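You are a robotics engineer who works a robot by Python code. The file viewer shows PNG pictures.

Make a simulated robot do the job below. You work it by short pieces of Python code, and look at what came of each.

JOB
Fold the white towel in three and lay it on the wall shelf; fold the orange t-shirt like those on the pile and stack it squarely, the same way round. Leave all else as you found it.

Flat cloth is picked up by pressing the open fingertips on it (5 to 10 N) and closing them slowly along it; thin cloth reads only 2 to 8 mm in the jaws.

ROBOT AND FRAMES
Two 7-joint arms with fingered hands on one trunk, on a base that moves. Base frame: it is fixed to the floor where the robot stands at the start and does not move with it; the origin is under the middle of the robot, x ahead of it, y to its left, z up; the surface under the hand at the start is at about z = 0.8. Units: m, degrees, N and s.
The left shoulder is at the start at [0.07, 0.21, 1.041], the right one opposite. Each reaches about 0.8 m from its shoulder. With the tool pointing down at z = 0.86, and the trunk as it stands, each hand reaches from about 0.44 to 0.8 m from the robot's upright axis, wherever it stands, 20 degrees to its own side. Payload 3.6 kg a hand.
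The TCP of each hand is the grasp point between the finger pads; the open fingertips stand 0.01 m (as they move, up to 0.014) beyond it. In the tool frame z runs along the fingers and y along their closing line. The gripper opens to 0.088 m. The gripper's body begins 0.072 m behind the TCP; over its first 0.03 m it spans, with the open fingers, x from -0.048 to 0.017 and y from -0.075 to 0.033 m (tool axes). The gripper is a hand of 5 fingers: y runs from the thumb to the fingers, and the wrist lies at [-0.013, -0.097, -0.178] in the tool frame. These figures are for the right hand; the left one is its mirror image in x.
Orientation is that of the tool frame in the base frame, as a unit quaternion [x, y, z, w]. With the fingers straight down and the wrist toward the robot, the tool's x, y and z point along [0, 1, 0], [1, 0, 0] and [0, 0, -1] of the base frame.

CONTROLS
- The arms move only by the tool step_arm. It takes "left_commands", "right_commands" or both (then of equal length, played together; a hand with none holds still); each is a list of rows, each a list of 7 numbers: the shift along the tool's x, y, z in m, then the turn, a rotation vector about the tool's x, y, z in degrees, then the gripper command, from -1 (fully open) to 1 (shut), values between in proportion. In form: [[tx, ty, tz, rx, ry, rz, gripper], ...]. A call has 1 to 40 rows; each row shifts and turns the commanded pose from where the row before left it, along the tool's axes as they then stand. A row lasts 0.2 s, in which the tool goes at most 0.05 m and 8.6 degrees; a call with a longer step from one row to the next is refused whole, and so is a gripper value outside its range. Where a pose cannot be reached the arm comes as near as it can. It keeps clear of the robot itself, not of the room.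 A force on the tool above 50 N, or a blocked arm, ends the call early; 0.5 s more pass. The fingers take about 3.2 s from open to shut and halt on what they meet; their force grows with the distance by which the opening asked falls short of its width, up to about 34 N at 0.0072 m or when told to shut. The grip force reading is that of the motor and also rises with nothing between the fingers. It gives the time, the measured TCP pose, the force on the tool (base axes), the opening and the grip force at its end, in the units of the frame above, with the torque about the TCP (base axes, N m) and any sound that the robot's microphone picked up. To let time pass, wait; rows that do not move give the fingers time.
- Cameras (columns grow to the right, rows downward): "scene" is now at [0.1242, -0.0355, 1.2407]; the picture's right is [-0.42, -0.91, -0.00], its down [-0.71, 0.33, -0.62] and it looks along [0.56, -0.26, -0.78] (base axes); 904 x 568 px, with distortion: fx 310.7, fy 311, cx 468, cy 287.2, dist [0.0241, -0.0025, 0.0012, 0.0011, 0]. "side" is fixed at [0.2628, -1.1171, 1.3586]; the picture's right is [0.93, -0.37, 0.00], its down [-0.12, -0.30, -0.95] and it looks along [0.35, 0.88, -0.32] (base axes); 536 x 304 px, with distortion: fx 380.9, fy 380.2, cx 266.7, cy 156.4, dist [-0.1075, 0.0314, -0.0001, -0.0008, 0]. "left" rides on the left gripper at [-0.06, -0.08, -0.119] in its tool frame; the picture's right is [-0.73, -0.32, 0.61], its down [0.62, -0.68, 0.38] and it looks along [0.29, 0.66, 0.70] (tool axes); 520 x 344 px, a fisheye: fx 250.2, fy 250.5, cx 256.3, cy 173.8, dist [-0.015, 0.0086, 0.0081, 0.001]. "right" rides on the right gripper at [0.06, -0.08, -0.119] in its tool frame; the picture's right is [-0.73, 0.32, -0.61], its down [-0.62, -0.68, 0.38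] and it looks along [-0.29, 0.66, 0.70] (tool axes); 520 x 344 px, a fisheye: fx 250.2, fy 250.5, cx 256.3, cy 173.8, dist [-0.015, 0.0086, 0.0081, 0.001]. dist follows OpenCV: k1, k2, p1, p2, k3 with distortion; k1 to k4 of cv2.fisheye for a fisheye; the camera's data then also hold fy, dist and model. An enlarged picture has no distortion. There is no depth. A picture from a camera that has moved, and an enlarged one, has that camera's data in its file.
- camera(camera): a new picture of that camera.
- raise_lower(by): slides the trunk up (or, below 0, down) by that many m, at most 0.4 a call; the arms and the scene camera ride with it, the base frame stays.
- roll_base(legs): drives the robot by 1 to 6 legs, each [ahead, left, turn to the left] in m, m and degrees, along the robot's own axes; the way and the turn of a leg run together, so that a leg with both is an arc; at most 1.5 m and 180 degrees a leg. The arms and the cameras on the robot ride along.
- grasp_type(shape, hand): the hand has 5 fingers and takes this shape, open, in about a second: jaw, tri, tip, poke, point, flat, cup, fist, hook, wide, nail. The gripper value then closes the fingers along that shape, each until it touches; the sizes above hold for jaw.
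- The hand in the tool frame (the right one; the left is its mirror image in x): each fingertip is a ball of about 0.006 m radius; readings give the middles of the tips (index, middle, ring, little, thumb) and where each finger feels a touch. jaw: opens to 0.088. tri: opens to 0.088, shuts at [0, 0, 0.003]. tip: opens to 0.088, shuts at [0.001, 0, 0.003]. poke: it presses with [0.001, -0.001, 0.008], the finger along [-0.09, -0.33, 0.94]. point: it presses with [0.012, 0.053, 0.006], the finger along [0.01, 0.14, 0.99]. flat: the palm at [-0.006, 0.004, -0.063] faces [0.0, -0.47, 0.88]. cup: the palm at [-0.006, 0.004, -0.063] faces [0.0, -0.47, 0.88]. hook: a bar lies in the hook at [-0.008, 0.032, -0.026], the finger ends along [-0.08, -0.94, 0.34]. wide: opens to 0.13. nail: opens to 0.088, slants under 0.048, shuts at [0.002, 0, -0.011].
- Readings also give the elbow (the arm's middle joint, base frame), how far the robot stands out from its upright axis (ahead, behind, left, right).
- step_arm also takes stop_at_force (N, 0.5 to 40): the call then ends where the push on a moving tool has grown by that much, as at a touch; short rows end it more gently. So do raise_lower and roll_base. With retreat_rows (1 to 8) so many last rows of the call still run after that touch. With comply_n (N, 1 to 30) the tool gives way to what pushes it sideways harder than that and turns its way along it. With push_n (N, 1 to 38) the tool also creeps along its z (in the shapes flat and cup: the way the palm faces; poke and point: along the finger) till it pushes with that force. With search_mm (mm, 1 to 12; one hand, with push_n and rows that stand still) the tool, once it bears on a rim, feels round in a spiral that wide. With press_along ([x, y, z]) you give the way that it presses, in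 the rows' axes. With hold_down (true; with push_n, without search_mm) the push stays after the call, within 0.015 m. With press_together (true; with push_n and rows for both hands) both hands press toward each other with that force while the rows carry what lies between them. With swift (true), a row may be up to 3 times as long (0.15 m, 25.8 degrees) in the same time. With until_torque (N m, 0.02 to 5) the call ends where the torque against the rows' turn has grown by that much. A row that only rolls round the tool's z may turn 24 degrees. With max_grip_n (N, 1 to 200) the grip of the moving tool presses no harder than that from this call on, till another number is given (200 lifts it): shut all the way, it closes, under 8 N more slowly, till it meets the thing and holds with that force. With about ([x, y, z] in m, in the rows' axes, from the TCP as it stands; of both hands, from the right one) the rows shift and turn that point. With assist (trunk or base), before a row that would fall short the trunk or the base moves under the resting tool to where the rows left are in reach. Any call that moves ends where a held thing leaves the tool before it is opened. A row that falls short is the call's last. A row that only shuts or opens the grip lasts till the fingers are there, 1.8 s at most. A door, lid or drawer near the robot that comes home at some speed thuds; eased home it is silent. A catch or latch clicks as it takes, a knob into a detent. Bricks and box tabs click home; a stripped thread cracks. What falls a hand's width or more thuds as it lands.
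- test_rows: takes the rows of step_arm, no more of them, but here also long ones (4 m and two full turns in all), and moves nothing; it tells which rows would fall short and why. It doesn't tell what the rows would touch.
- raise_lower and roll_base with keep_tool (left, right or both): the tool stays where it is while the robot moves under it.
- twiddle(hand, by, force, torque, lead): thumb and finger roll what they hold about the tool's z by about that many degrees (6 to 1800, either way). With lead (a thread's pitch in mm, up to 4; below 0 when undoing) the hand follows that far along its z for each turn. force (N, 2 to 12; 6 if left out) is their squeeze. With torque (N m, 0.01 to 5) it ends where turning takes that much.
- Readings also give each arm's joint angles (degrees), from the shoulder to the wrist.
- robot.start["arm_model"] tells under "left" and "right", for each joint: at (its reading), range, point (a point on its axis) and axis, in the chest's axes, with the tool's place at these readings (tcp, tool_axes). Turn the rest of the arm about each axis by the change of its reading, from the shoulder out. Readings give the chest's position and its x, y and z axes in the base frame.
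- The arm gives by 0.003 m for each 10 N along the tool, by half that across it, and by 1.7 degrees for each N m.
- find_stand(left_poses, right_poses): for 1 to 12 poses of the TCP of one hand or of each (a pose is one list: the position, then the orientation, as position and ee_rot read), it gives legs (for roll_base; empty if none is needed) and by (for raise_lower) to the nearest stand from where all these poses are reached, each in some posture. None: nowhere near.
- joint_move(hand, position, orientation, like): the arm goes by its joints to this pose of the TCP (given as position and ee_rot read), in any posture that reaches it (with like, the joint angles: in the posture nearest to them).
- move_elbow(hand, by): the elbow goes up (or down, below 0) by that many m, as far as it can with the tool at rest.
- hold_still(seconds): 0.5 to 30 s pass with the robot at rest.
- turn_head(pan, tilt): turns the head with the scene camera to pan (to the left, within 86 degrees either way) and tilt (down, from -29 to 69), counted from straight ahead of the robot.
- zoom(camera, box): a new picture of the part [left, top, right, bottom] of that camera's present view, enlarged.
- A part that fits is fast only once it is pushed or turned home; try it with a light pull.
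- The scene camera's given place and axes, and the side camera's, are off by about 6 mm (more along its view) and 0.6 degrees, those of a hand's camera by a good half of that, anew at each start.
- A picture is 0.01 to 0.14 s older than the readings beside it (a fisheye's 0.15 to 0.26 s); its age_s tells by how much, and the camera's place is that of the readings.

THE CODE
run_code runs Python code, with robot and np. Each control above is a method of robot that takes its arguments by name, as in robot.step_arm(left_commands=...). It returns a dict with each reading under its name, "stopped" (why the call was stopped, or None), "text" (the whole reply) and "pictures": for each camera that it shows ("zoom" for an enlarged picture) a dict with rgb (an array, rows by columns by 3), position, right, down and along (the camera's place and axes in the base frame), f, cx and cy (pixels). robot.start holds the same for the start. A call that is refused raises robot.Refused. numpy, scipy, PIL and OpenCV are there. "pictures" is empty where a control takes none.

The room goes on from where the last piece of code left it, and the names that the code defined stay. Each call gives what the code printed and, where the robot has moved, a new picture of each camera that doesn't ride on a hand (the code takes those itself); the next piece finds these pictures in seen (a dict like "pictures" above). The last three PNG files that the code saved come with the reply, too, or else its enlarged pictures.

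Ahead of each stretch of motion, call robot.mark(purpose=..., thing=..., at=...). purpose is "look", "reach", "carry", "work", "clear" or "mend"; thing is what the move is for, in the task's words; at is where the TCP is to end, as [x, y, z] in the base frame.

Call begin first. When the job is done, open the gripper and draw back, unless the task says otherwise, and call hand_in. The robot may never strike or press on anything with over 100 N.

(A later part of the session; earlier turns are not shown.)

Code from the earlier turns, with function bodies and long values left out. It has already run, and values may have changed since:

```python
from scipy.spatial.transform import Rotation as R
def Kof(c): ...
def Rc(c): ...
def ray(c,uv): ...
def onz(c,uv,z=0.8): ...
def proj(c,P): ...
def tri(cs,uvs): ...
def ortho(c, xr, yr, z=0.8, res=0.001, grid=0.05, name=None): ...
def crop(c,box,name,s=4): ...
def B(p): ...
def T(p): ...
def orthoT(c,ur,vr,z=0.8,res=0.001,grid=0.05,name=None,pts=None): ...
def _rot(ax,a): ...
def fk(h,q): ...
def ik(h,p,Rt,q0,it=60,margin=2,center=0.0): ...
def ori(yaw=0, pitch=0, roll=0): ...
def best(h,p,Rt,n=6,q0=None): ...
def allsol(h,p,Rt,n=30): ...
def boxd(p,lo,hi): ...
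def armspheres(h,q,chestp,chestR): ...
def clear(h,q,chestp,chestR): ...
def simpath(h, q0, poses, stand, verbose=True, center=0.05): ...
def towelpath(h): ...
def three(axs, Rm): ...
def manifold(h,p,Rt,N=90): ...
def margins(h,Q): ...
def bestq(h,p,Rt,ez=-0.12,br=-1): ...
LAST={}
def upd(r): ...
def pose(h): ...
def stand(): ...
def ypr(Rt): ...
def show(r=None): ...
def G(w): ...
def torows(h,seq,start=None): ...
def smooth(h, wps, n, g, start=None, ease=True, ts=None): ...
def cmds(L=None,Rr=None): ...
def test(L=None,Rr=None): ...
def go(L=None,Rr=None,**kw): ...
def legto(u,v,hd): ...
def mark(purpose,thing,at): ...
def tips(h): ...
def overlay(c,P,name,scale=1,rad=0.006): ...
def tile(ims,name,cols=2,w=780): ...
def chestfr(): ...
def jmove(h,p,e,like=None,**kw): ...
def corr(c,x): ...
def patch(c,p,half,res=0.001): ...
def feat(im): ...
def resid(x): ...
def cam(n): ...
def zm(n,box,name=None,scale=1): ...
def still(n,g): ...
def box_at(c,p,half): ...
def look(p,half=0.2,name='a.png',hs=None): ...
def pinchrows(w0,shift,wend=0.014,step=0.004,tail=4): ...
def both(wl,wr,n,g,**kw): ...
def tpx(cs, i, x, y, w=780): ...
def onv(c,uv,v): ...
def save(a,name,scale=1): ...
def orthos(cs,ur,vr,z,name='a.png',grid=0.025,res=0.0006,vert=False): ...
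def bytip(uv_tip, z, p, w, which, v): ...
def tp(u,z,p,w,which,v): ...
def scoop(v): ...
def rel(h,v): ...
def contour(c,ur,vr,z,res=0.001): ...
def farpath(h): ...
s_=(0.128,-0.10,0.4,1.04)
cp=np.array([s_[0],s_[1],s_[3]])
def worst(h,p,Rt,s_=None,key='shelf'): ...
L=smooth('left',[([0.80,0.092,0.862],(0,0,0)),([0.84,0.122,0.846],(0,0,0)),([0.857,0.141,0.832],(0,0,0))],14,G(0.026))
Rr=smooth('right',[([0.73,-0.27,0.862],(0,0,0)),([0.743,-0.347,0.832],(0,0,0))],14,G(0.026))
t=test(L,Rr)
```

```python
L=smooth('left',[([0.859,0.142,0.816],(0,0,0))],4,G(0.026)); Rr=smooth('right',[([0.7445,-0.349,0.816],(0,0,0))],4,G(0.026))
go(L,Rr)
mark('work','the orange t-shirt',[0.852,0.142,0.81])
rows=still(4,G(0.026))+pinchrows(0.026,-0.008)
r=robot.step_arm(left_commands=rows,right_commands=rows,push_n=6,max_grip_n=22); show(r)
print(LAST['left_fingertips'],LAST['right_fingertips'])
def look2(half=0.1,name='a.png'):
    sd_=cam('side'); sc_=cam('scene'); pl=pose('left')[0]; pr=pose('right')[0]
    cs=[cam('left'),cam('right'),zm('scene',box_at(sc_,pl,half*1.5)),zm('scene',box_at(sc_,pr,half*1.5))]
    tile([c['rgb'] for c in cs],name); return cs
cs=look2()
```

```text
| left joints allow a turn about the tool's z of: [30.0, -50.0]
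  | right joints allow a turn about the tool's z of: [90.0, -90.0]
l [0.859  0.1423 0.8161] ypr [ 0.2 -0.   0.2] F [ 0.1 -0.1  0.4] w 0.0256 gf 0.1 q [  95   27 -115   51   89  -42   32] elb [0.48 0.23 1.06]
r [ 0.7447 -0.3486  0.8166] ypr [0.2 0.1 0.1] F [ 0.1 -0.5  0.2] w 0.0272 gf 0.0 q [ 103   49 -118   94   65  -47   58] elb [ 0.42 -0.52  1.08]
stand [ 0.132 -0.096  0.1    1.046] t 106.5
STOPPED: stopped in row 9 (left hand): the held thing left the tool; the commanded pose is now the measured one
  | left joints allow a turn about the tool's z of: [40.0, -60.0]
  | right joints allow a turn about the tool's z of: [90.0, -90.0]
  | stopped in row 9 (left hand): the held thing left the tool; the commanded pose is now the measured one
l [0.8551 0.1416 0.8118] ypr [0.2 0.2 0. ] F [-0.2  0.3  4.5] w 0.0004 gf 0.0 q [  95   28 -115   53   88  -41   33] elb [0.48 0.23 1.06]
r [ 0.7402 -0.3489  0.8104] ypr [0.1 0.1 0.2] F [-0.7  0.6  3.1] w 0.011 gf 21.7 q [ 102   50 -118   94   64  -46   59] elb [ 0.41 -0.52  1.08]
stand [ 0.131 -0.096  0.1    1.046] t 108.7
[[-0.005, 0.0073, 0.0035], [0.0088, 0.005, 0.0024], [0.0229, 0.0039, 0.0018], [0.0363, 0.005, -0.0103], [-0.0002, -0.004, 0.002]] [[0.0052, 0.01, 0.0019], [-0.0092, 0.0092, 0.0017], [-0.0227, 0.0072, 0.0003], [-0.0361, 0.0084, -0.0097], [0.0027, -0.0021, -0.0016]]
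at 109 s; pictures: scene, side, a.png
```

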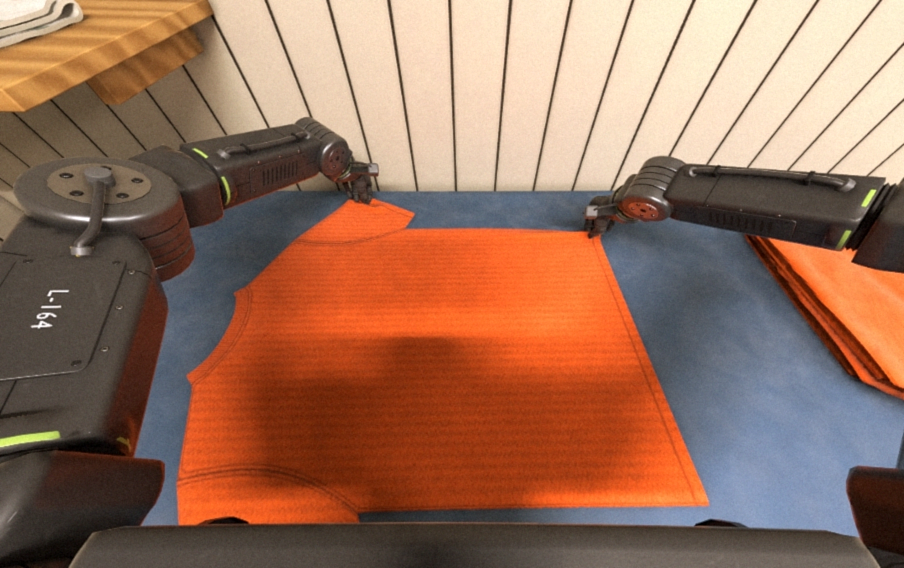

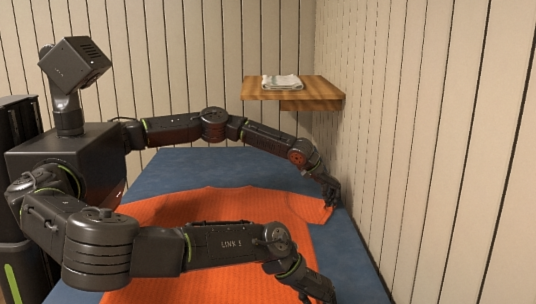

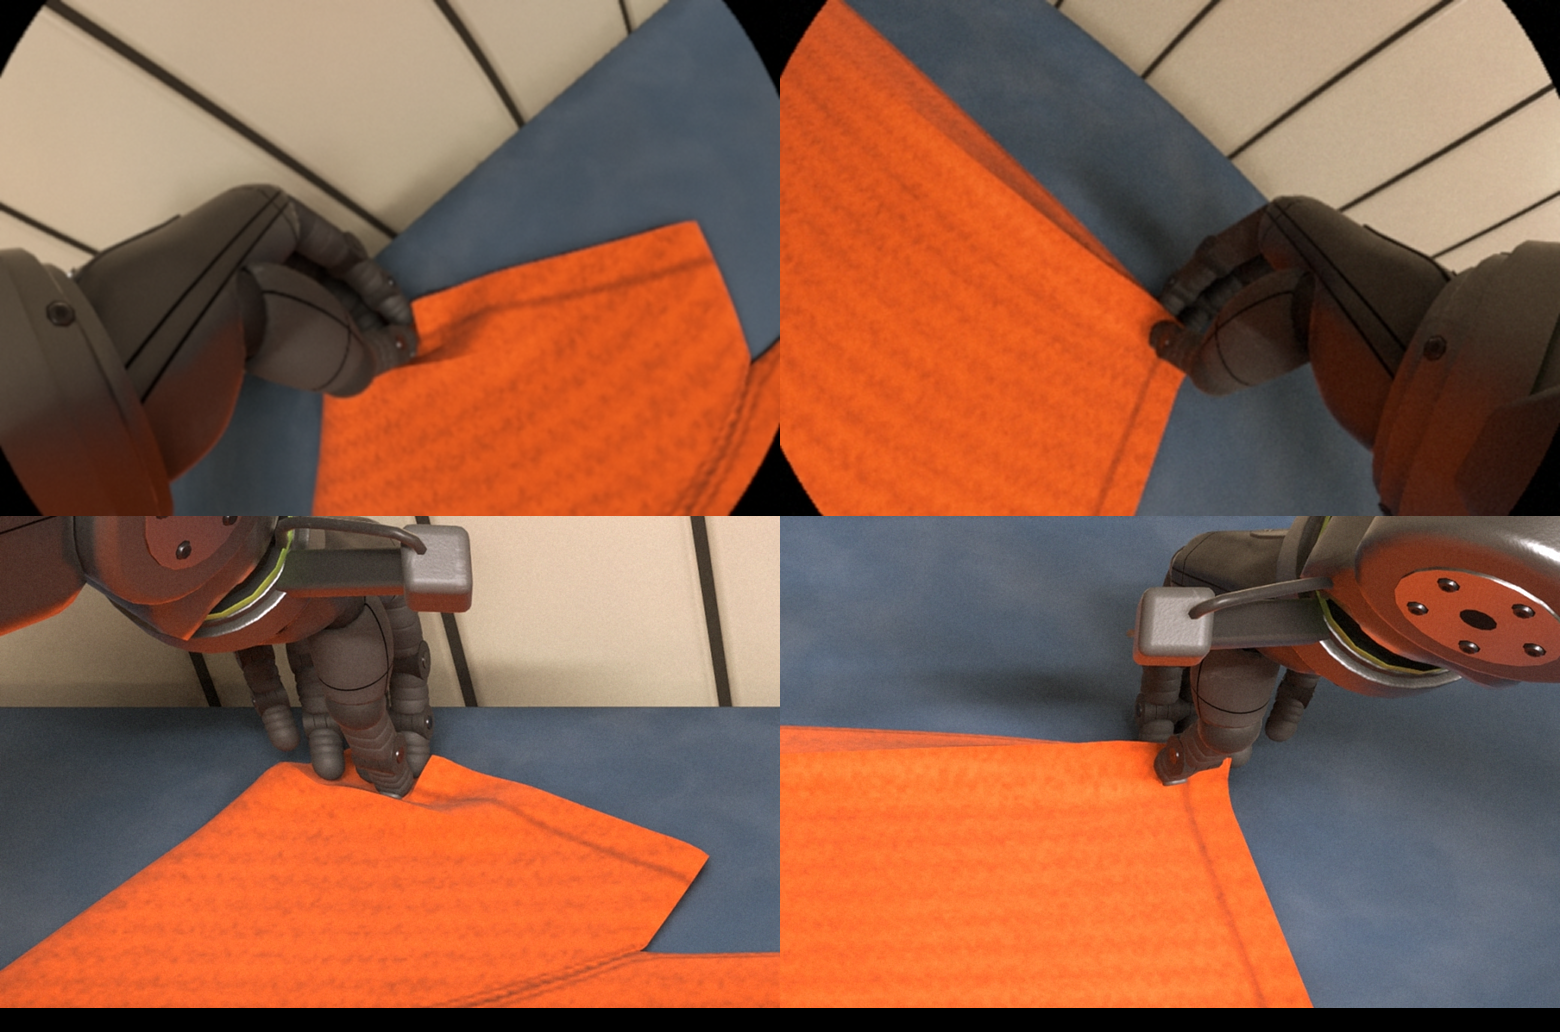

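```python
z1=zm('side',box_at(cam('side'),[0.84,0.14,0.81],0.12))
z2=zm('left',[200,130,400,280])
z3=zm('scene',box_at(cam('scene'),[0.84,0.14,0.81],0.13))
orthoT(z3,(0.76,0.92),(0.02,0.24),z=0.802,res=0.0003,grid=0.02,name='/tmp/t.png')
tile([z1['rgb'],z2['rgb'],LAST['_im'],zm('right',[150,120,350,270])['rgb']],'a.png')
```

```text
at 110 s; pictures: a.png
```

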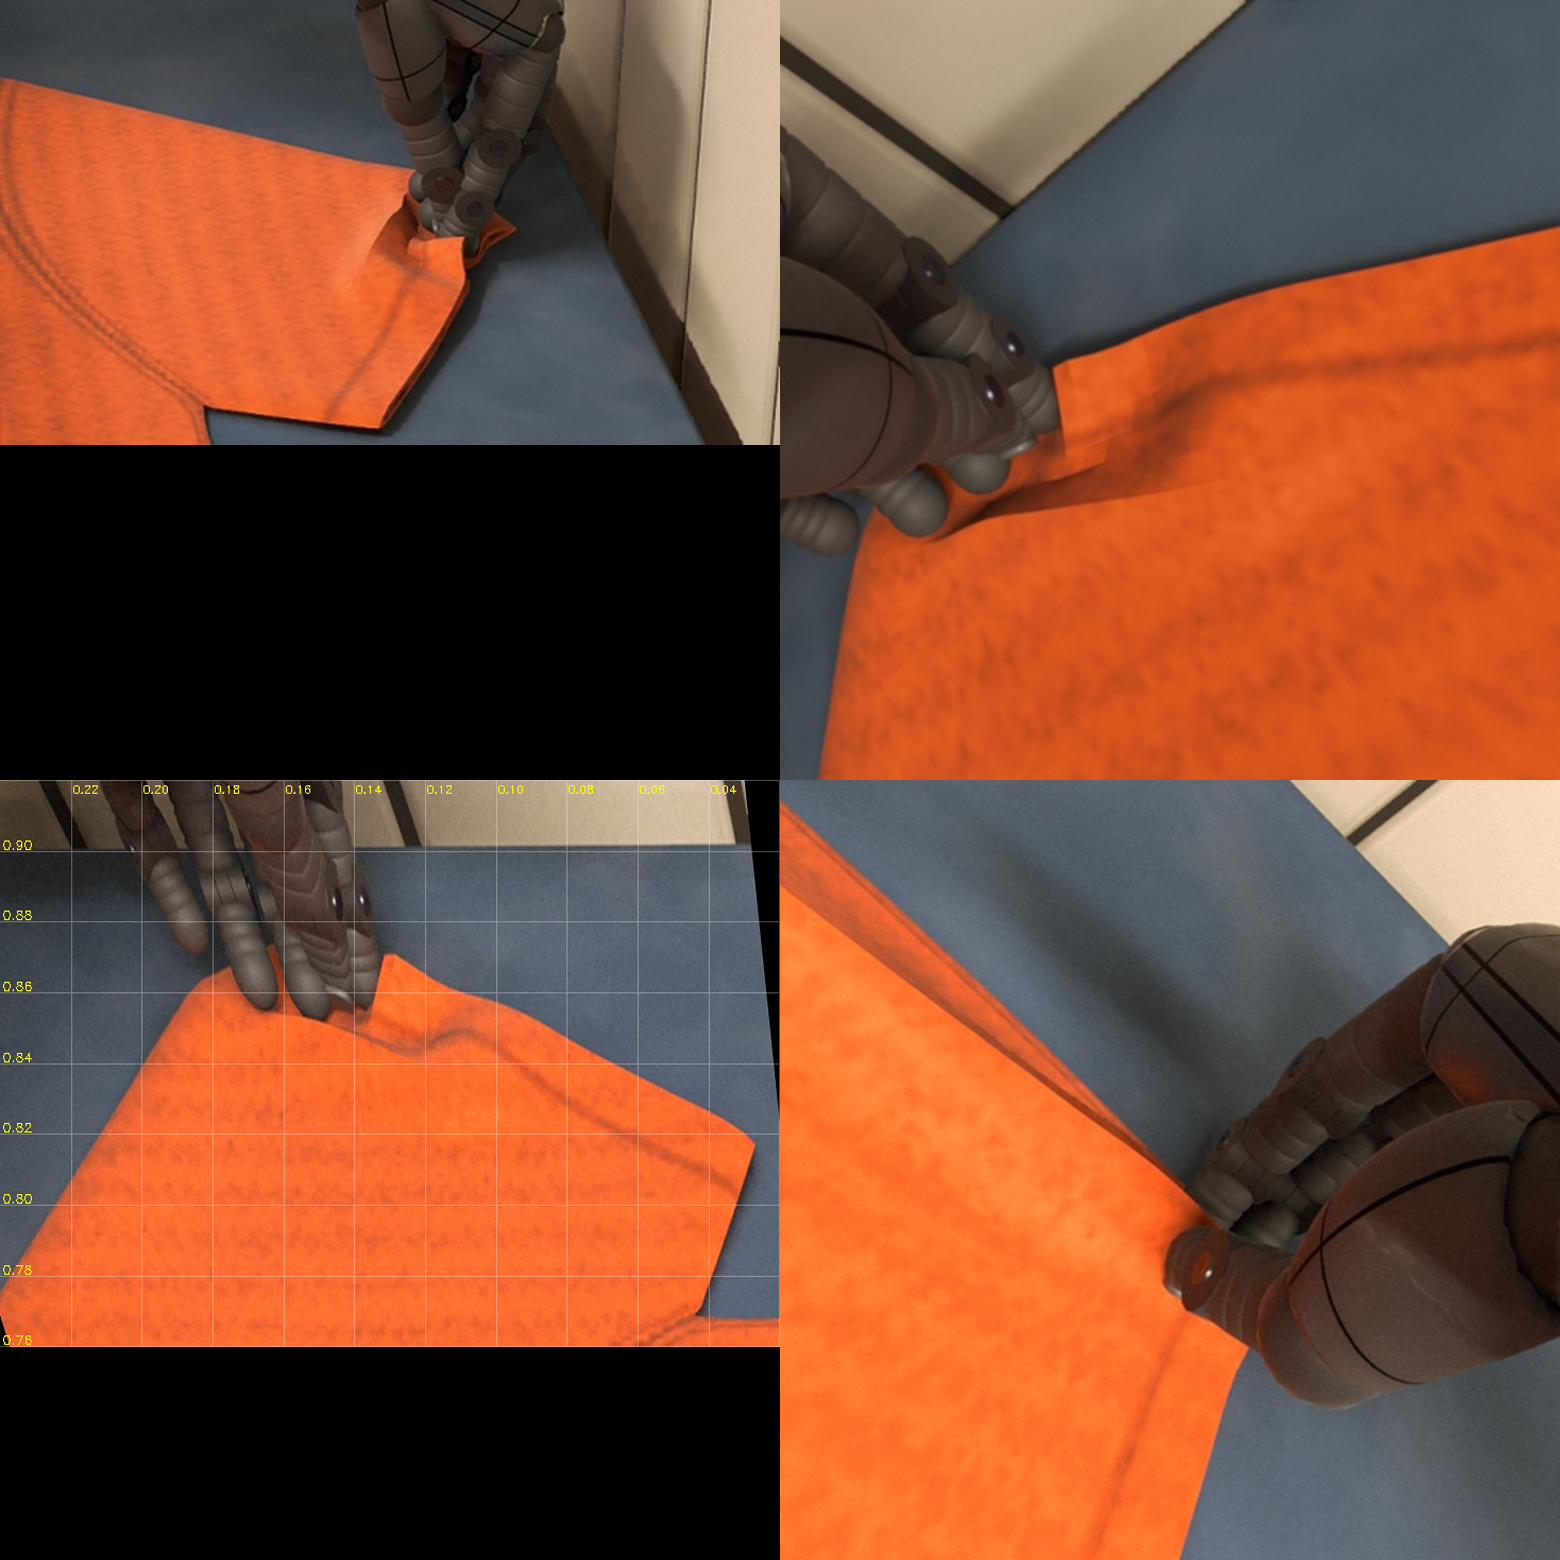

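```python
mark('mend','the orange t-shirt',[0.842,0.14,0.811])
gs=[G(w) for w in (0.0,0.014,0.02,0.026,0.032,0.04,0.04,0.04)]; gs[0]=1.0
L=smooth('left',[([0.853,0.141,0.826],(0,1,0)),([0.843,0.14,0.83],(0,2,0))],8,gs,ease=False,ts=[0.35,1])
go(L); print(LAST['left_fingertips'])
z1=zm('side',box_at(cam('side'),[0.84,0.14,0.81],0.12))
cl=cam('left')
z3=zm('scene',box_at(cam('scene'),[0.84,0.14,0.81],0.13))
ims=[]
for c in (z3,cl):
    orthoT(c,(0.76,0.92),(0.02,0.24),z=0.803,res=0.0003,grid=0.02,name='/tmp/t.png',pts=T(tips('left'))); ims.append(LAST['_im'])
tile([z1['rgb'],cl['rgb']]+ims,'a.png')
```

```text
| left joints allow a turn about the tool's z of: [50.0, -70.0]
l [0.8433 0.141  0.8274] ypr [ 0.2  1.8 -0. ] F [-0.4 -0.8 -0.2] w 0.0392 gf 0.1 q [  99   32 -117   62   82  -41   40] elb [0.47 0.25 1.08]
r [ 0.7408 -0.3485  0.8109] ypr [0.1 0.1 0.1] F [-0.3 -0.3  4.2] w 0.0066 gf 22.2 q [ 102   50 -118   94   64  -47   59] elb [ 0.41 -0.52  1.08]
stand [ 0.131 -0.096  0.1    1.046] t 112.8
[[-0.005, 0.0262, 0.004], [0.0084, 0.0257, 0.0033], [0.023, 0.0257, -0.0007], [0.0362, 0.028, -0.0101], [-0.0001, -0.0272, 0.0018]]
at 113 s; pictures: scene, side, a.png
```

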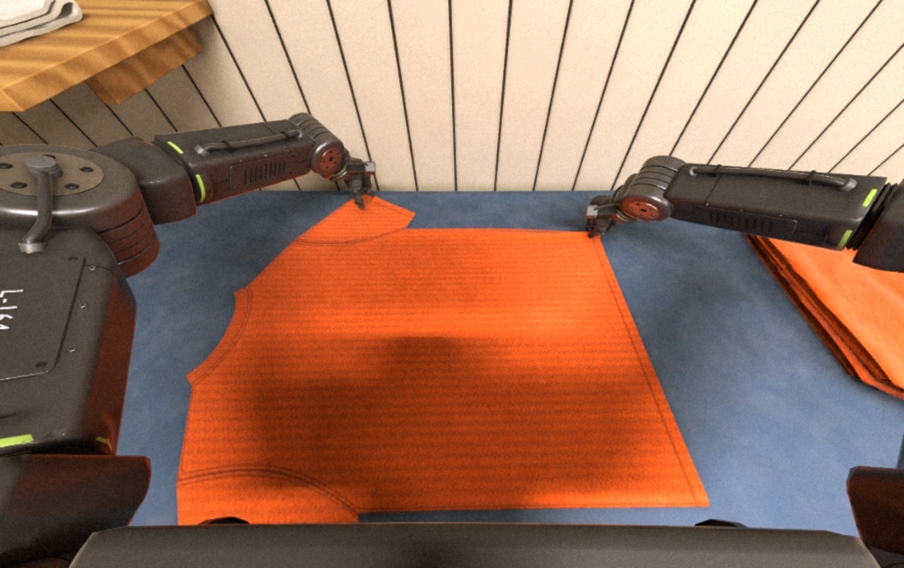

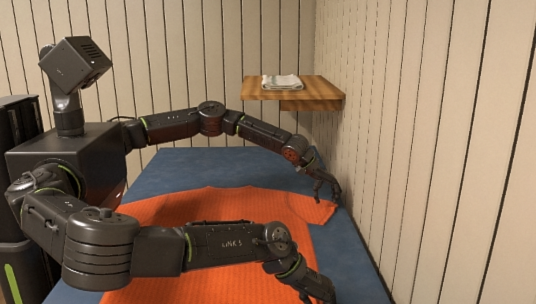

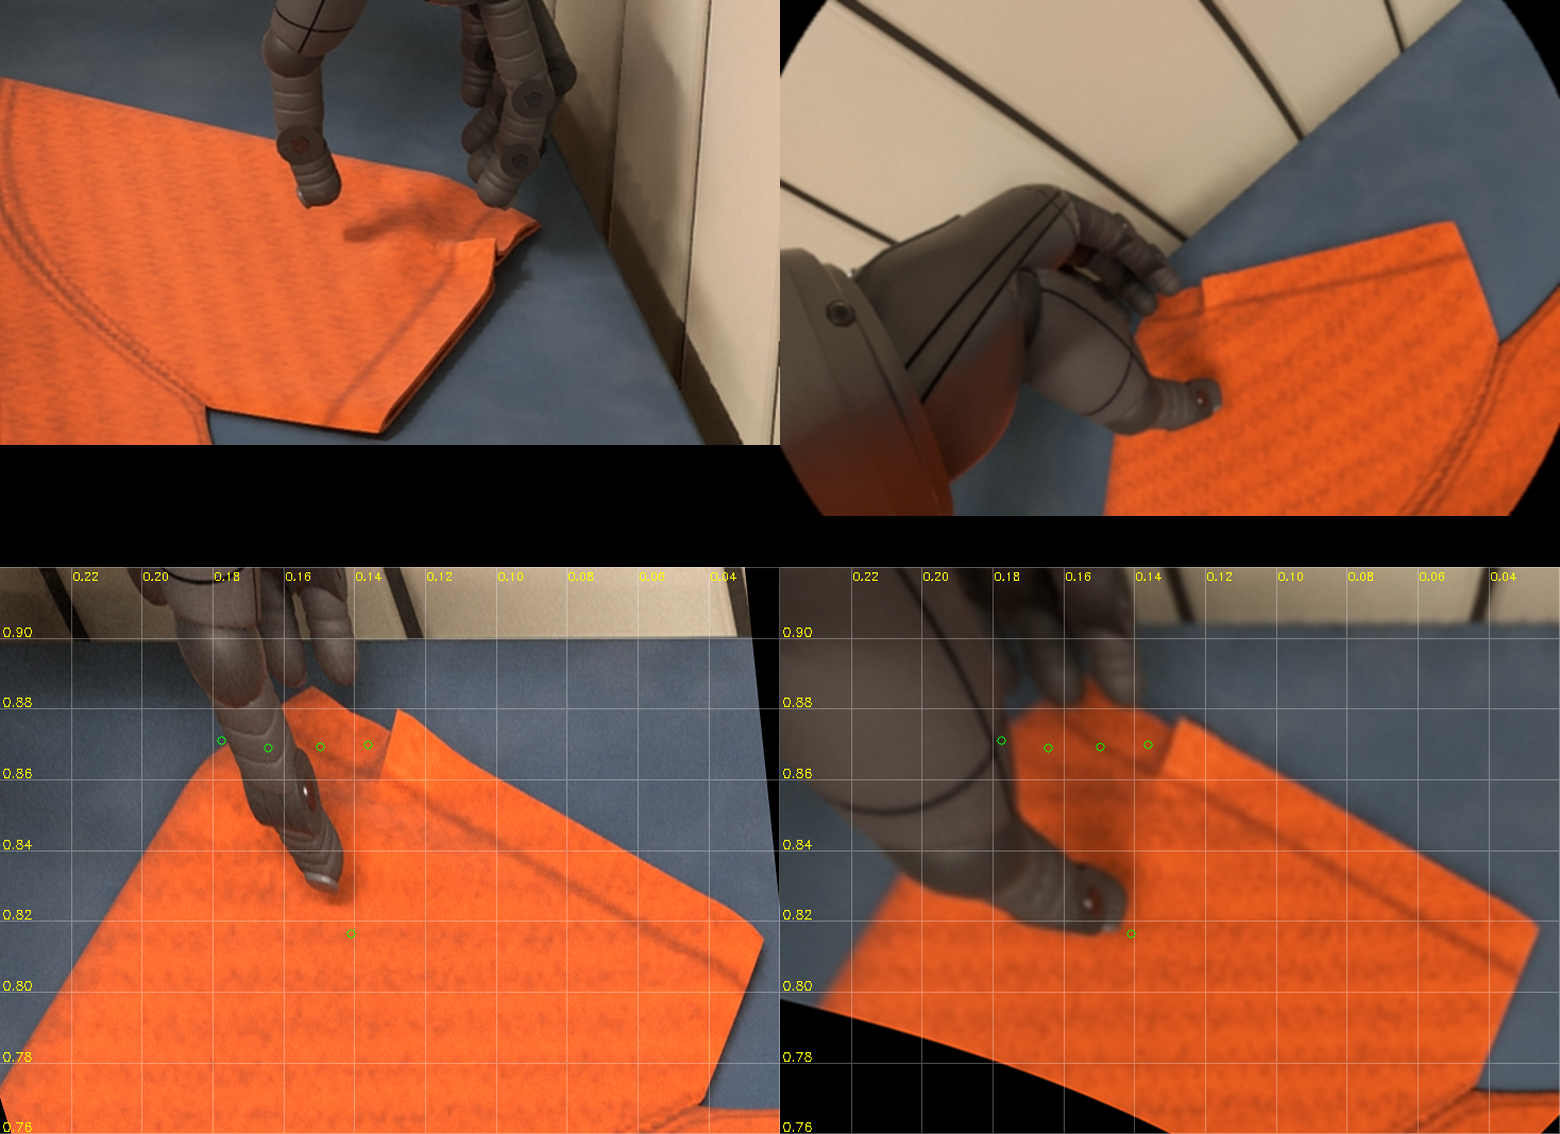

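```python
L=smooth('left',[([0.840,0.143,0.817],(0,2.5,0))],3,G(0.04))
go(L)
mark('work','the orange t-shirt',[0.83,0.143,0.811])
rows=still(4,G(0.04))+pinchrows(0.04,-0.010)
r=robot.step_arm(left_commands=rows,push_n=7); show(r); print(LAST['left_fingertips'])
z1=zm('side',box_at(cam('side'),[0.83,0.14,0.81],0.12)); z2=zm('left',[200,130,400,280])
tile([z1['rgb'],z2['rgb']],'a.png')
```

```text
| left joints allow a turn about the tool's z of: [50.0, -70.0]
l [0.8403 0.143  0.8169] ypr [-0.4  2.8  0. ] F [ 0.1 -0.1 -0.1] w 0.0392 gf 0.1 q [  98   33 -117   64   80  -39   43] elb [0.47 0.26 1.07]
r [ 0.7408 -0.3485  0.8112] ypr [0.1 0.1 0.1] F [ 0.  -0.3  4. ] w 0.0054 gf 21.9 q [ 102   50 -118   94   64  -47   59] elb [ 0.41 -0.52  1.08]
stand [ 0.131 -0.096  0.     1.046] t 114.0
  | left_mean force: [0.88, -0.03, 8.22]
  | right_mean force: [0.6, -0.1, 3.52]
  | left joints allow a turn about the tool's z of: [50.0, -80.0]
l [0.8315 0.1438 0.8107] ypr [-0.2  3.1 -0.1] F [-0.1  2.2  8.9] w 0.0056 gf 21.7 q [  98   34 -118   67   76  -38   46] elb [0.47 0.27 1.07]
r [ 0.7405 -0.3485  0.8113] ypr [0.1 0.2 0.1] F [ 0.7 -0.2  3.2] w 0.0052 gf 21.9 q [ 102   50 -118   94   64  -46   59] elb [ 0.41 -0.52  1.08]
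stand [ 0.13  -0.096  0.1    1.046] t 117.7
[[-0.0087, 0.009, 0.0031], [0.0091, 0.0059, 0.0018], [0.023, 0.004, 0.0005], [0.036, 0.0051, -0.0097], [-0.0022, 0.0025, -0.0024]]
at 118 s; pictures: scene, side, a.png
```

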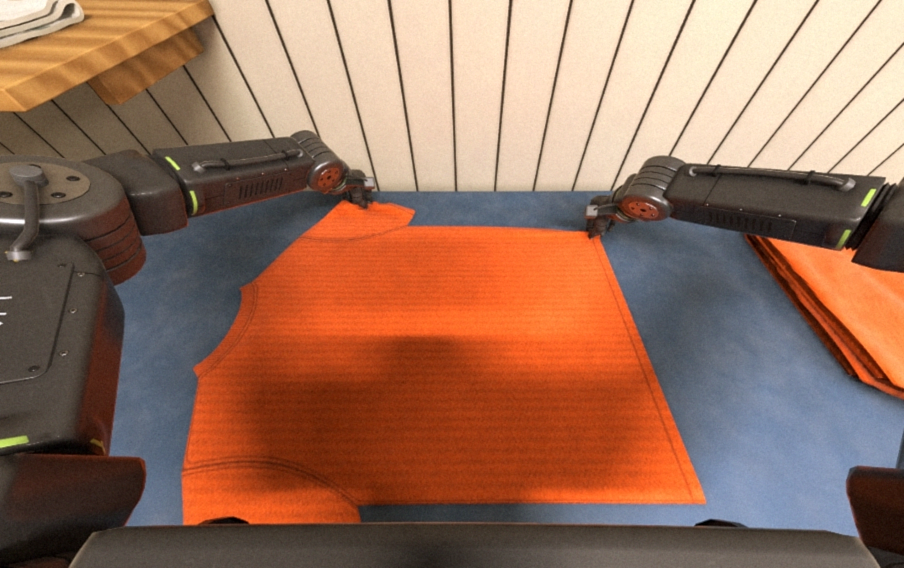

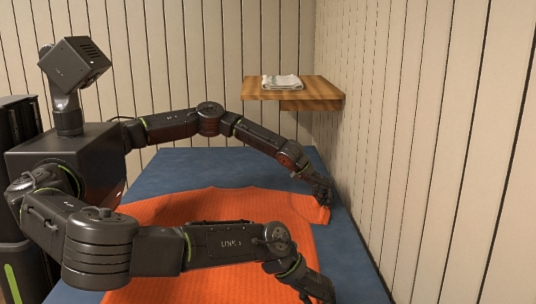

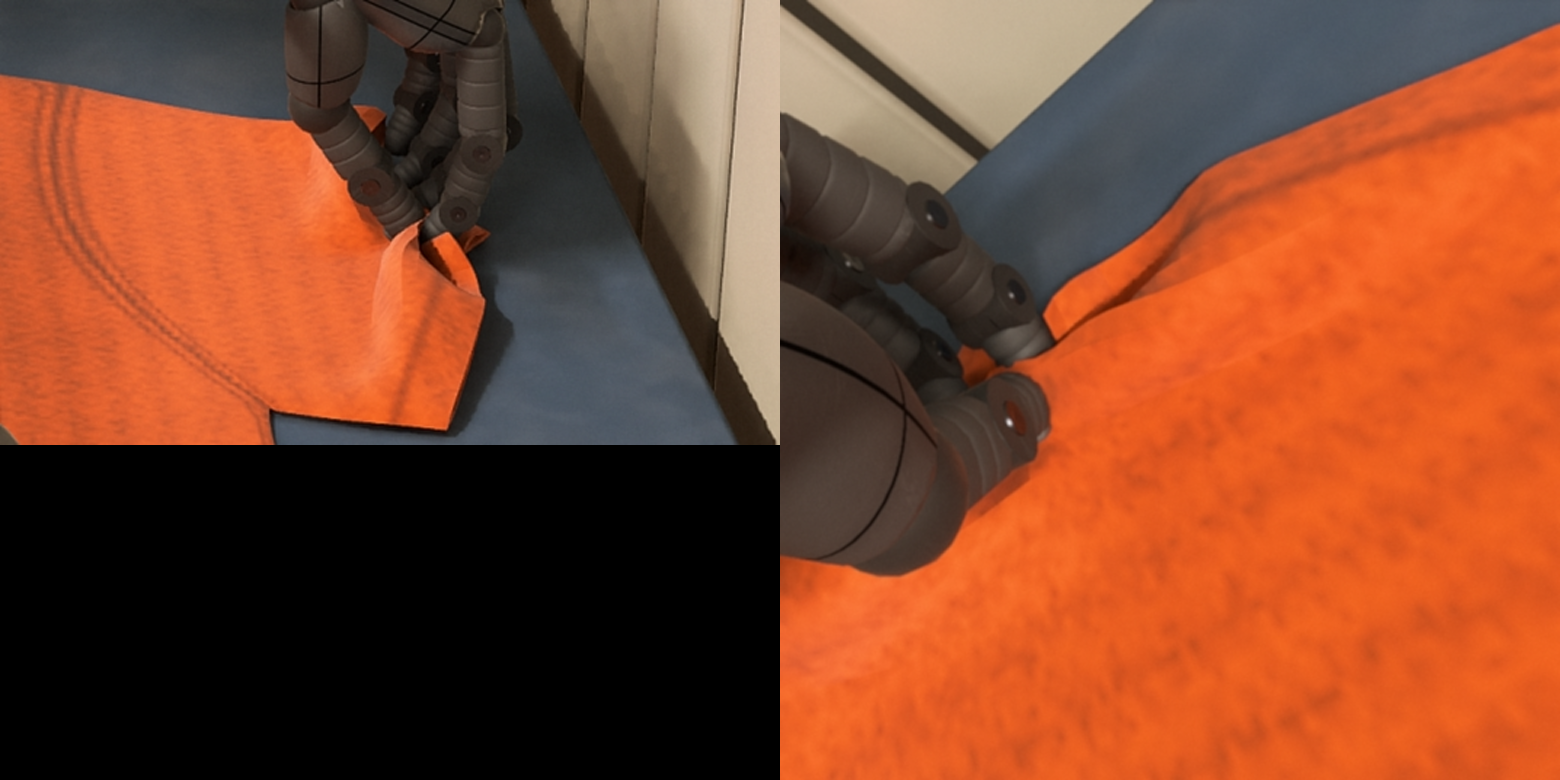

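```python
c5=cam('scene')
orthos([c5],(0.2,0.92),(-0.42,0.38),0.803,'a.png',grid=0.05,res=0.0007)
print(contour(c5,(0.2,0.92),(-0.45,0.40),0.803).round(3).tolist())
```

```text
[[0.859, 0.205], [0.735, 0.264], [0.621, 0.305], [0.606, 0.32], [0.564, 0.303], [0.512, 0.3], [0.477, 0.307], [0.452, 0.323], [0.426, 0.302], [0.315, 0.262], [0.263, 0.229], [0.27, 0.189], [0.27, 0.173], [0.263, 0.154], [0.264, 0.03], [0.281, 0.035], [0.288, -0.378], [0.485, -0.377], [0.723, -0.369], [0.751, -0.372], [0.74, -0.352], [0.745, -0.348], [0.759, -0.35], [0.763, -0.337], [0.762, -0.315], [0.775, -0.177], [0.777, 0.035], [0.787, 0.038], [0.825, 0.028], [0.835, 0.038], [0.857, 0.115], [0.864, 0.126], [0.864, 0.131], [0.852, 0.14], [0.835, 0.143], [0.853, 0.165], [0.865, 0.198]]
at 118 s; pictures: a.png
```

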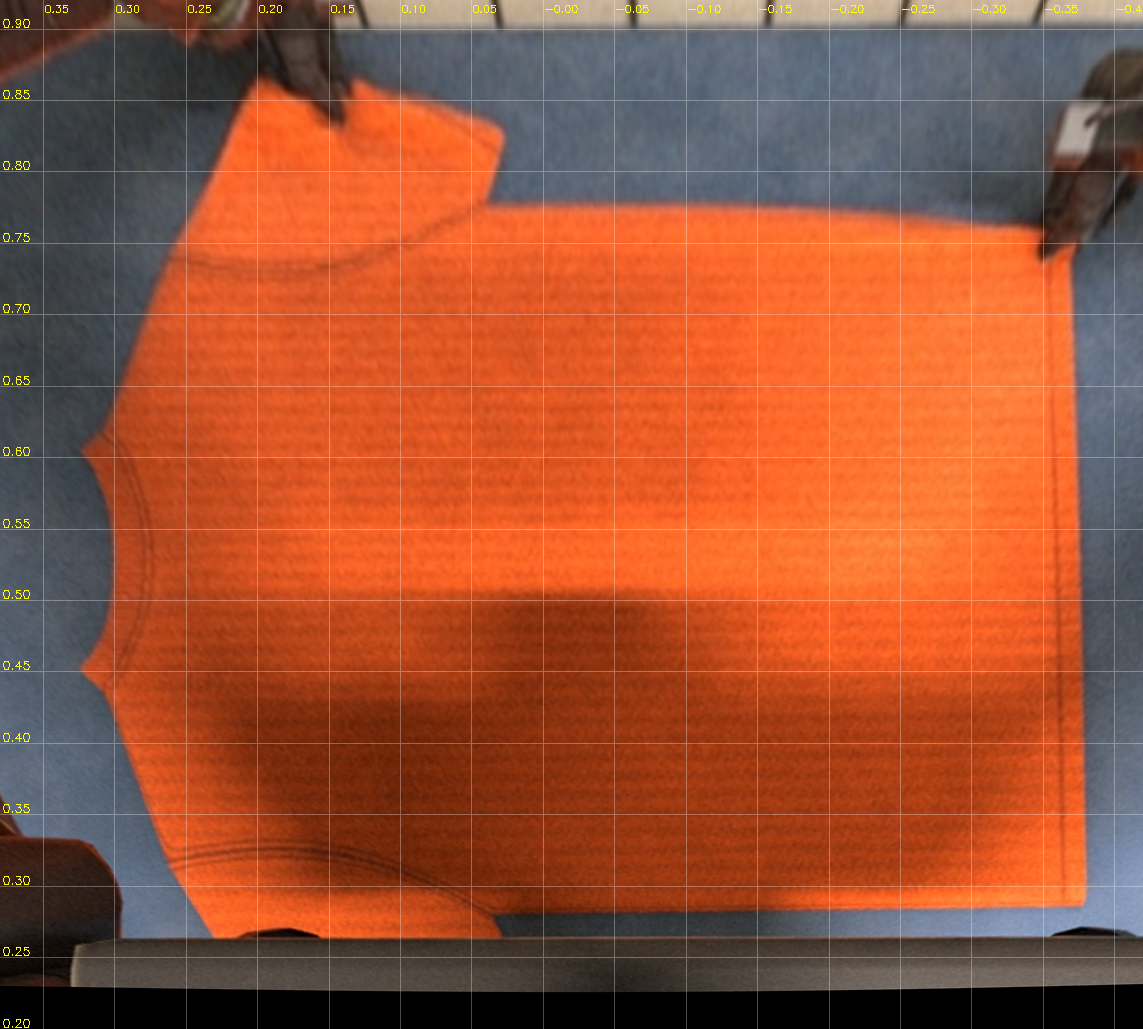

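```python
mark('work','the orange t-shirt',[0.513,0.143,0.82])
L=smooth('left',[([0.824,0.141,0.842],(0,6,0))],5,1.0); Rr=smooth('right',[([0.739,-0.349,0.824],(0,3,0))],5,1.0)
r=go(L,Rr)
if not r['stopped']:
    r=robot.roll_base(legs=[[-0.07,0,0]],keep_tool='right'); show(r)
cs=look2()
```

```text
| left joints allow a turn about the tool's z of: [70.0, -80.0]
  | right joints allow a turn about the tool's z of: [90.0, -100.0]
l [0.8237 0.1401 0.8379] ypr [-0.3  5.6  0. ] F [ 0.1  0.  -0.6] w 0.0 gf 22.1 q [ 102   37 -118   74   71  -40   52] elb [0.45 0.28 1.08]
r [ 0.7393 -0.3493  0.8218] ypr [0.1 2.9 0.1] F [ 0.3 -0.3 -0.9] w 0.005 gf 21.6 q [ 103   52 -117   98   60  -47   62] elb [ 0.41 -0.53  1.08]
stand [ 0.132 -0.096  0.1    1.046] t 119.7
l [0.755  0.1399 0.8371] ypr [-0.2  5.5 -0.1] F [-0.1 -0.  -0.4] w 0.0 gf 22.0 q [ 102   37 -118   74   71  -40   52] elb [0.39 0.28 1.08]
r [ 0.741  -0.3488  0.821 ] ypr [0.1 2.8 0.2] F [-0.2 -0.6 -0.1] w 0.0048 gf 21.7 q [ 100   41 -116   76   72  -41   49] elb [ 0.38 -0.49  1.08]
stand [ 0.063 -0.096 -0.1    1.047] t 121.9
at 122 s; pictures: scene, side, a.png
```

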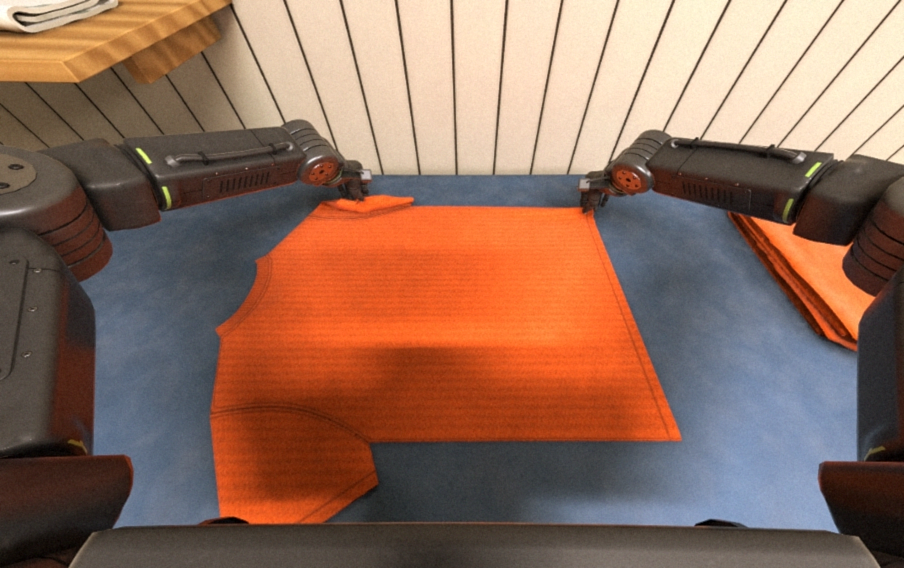

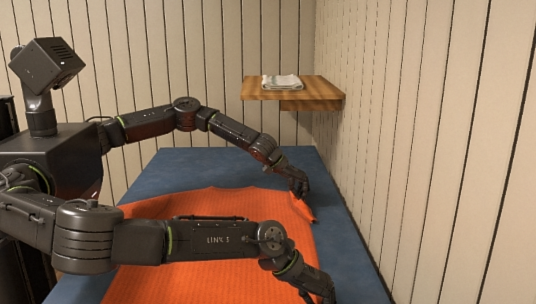

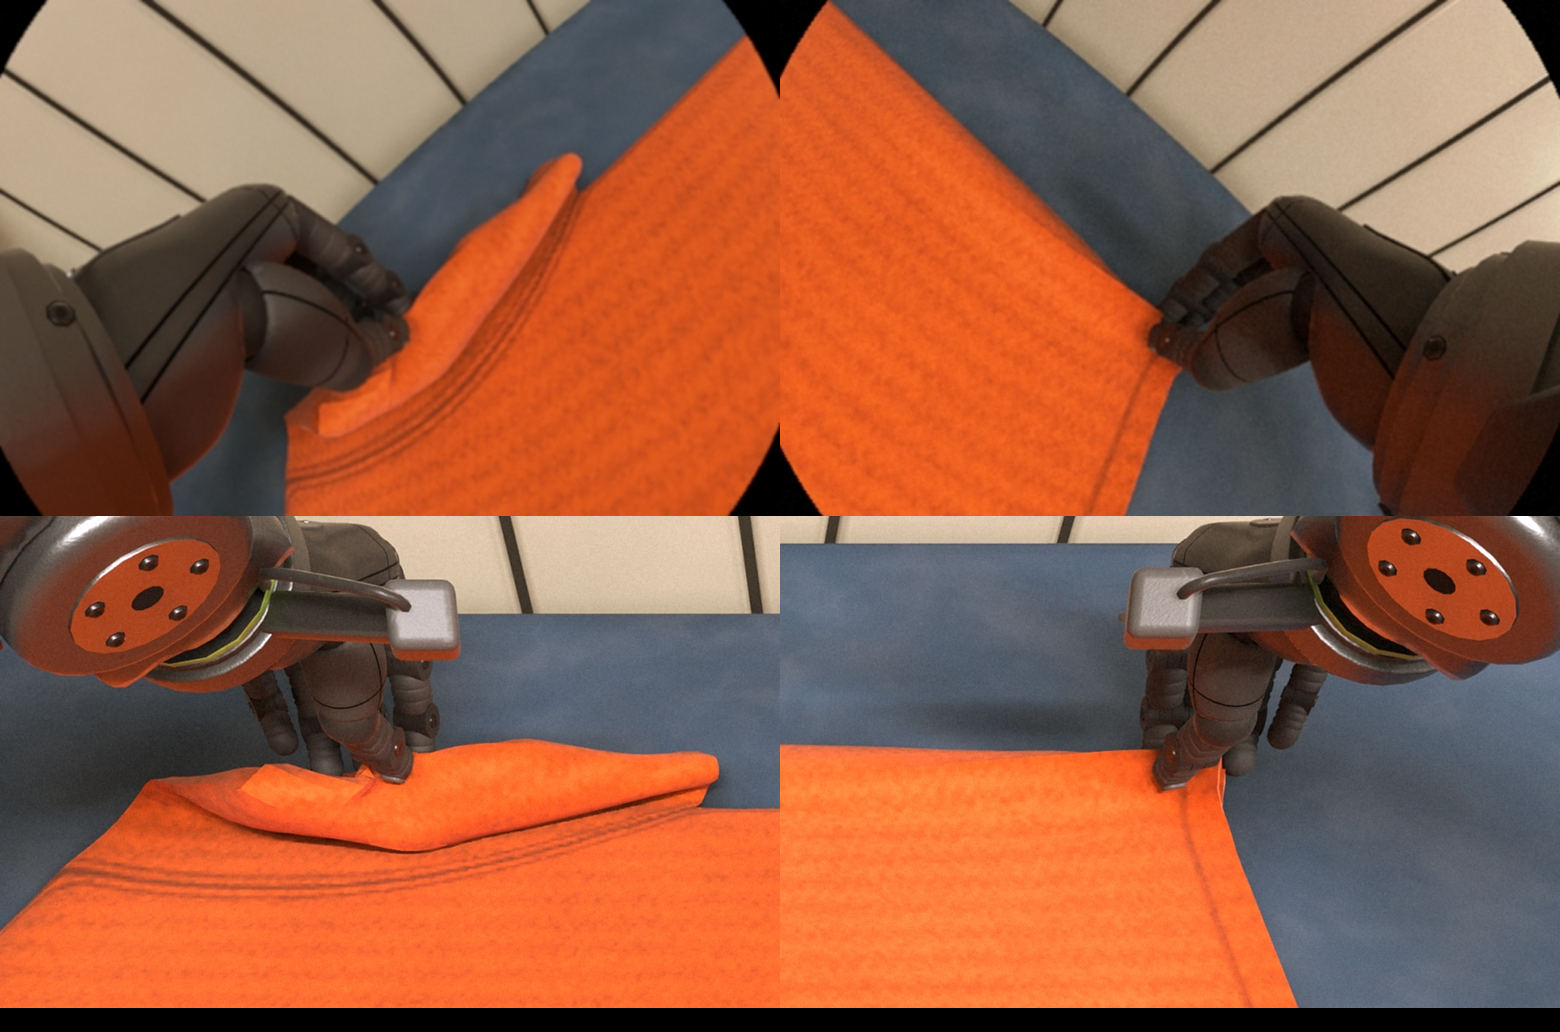

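```python
L=smooth('left',[([0.735,0.141,0.885],(0,10,0)),([0.685,0.142,0.922],(0,16,0)),([0.625,0.143,0.905],(0,21,0))],14,1.0)
Rr=smooth('right',[([0.733,-0.349,0.835],(0,10,0)),([0.716,-0.349,0.85],(0,19,0))],14,1.0)
for h,s in (('left',L),('right',Rr)): simpath(h,LAST[h+'_joint angles'],[(x[0],x[1]) for x in s[1::3]],stand())
print([round(float(np.linalg.norm(a[0]-b[0])),3) for a,b in zip(L,Rr)])
t=test(L,Rr)
if 'every row is in reach' in t['text']:
    go(L,Rr); cs=look([0.66,0.0,0.85],0.42,hs=0.25)
```

```text
l [0.7507 0.1403 0.8538] err 0.000 mg 35 [  97.   41. -108.   77.   65.  -46.   51.] elb [0.38 0.29 1.07] {'shelf': 0.061}
l [0.7329 0.1411 0.8879] err 0.000 mg 30 [  98.   46. -102.   87.   58.  -51.   55.] elb [0.36 0.32 1.07] {'shelf': 0.06}
l [0.6934 0.1419 0.9206] err 0.000 mg 24 [ 96.  54. -95. 101.  50. -57.  60.] elb [0.33 0.35 1.07] {'shelf': 0.066}
l [0.6528 0.1426 0.9181] err 0.000 mg 21 [ 93.  61. -92. 114.  42. -60.  67.] elb [0.31 0.37 1.05] {}
l [0.625 0.143 0.905] err 0.000 mg 20 [ 89.  65. -91. 122.  35. -61.  72.] elb [0.29 0.38 1.04] {}
r [ 0.7398 -0.3488  0.824 ] err 0.000 mg 36 [  94.   43. -107.   77.   66.  -45.   49.] elb [ 0.38 -0.49  1.06] {'table': 0.064}
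r [ 0.7358 -0.349   0.8311] err 0.000 mg 35 [  91.   46. -101.   82.   57.  -46.   52.] elb [ 0.37 -0.51  1.04] {'table': 0.07}
r [ 0.7293 -0.349   0.8392] err 0.000 mg 34 [ 87.  49. -96.  88.  48. -47.  57.] elb [ 0.35 -0.52  1.03] {'table': 0.077}
r [ 0.7216 -0.349   0.846 ] err 0.000 mg 33 [ 84.  52. -92.  93.  41. -48.  62.] elb [ 0.34 -0.53  1.02] {}
r [ 0.716 -0.349  0.85 ] err 0.000 mg 32 [ 81.  54. -89.  96.  36. -49.  64.] elb [ 0.33 -0.54  1.02] {}
[0.49, 0.49, 0.491, 0.492, 0.493, 0.495, 0.497, 0.499, 0.5, 0.501, 0.502, 0.502, 0.503, 0.503]
TEST: every row is in reach
left fingertips at the last pose, as now bent (base frame): [[0.642, -0.091, 0.905], [0.645, -0.075, 0.905], [0.643, -0.061, 0.905], [0.646, -0.048, 0.916], [0.636, -0.083, 0.907]]
right fingertips at the last pose, as now bent (base frame): [[0.56, -0.577, 0.851], [0.556, -0.586, 0.849], [0.545, -0.598, 0.851], [0.538, -0.609, 0.861], [0.549, -0.574, 0.85]]
  | left joints allow a turn about the tool's z of: [40.0, -120.0]
  | right joints allow a turn about the tool's z of: [120.0, -30.0]
l [0.6242 0.1432 0.9054] ypr [ 0.1 20.9 -0.1] F [-0.2  0.5 -1.4] w 0.0 gf 22.5 q [ 112   63 -117  122   35  -55   82] elb [0.28 0.38 1.1 ]
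r [ 0.7152 -0.3485  0.8503] ypr [ 0.1 18.9 -0.1] F [ 1.  -0.2 -1. ] w 0.0048 gf 22.1 q [  99   52 -112   97   37  -42   76] elb [ 0.34 -0.53  1.07]
stand [ 0.062 -0.096 -0.1    1.047] t 125.3
at 125 s; pictures: scene, side, a.png
```

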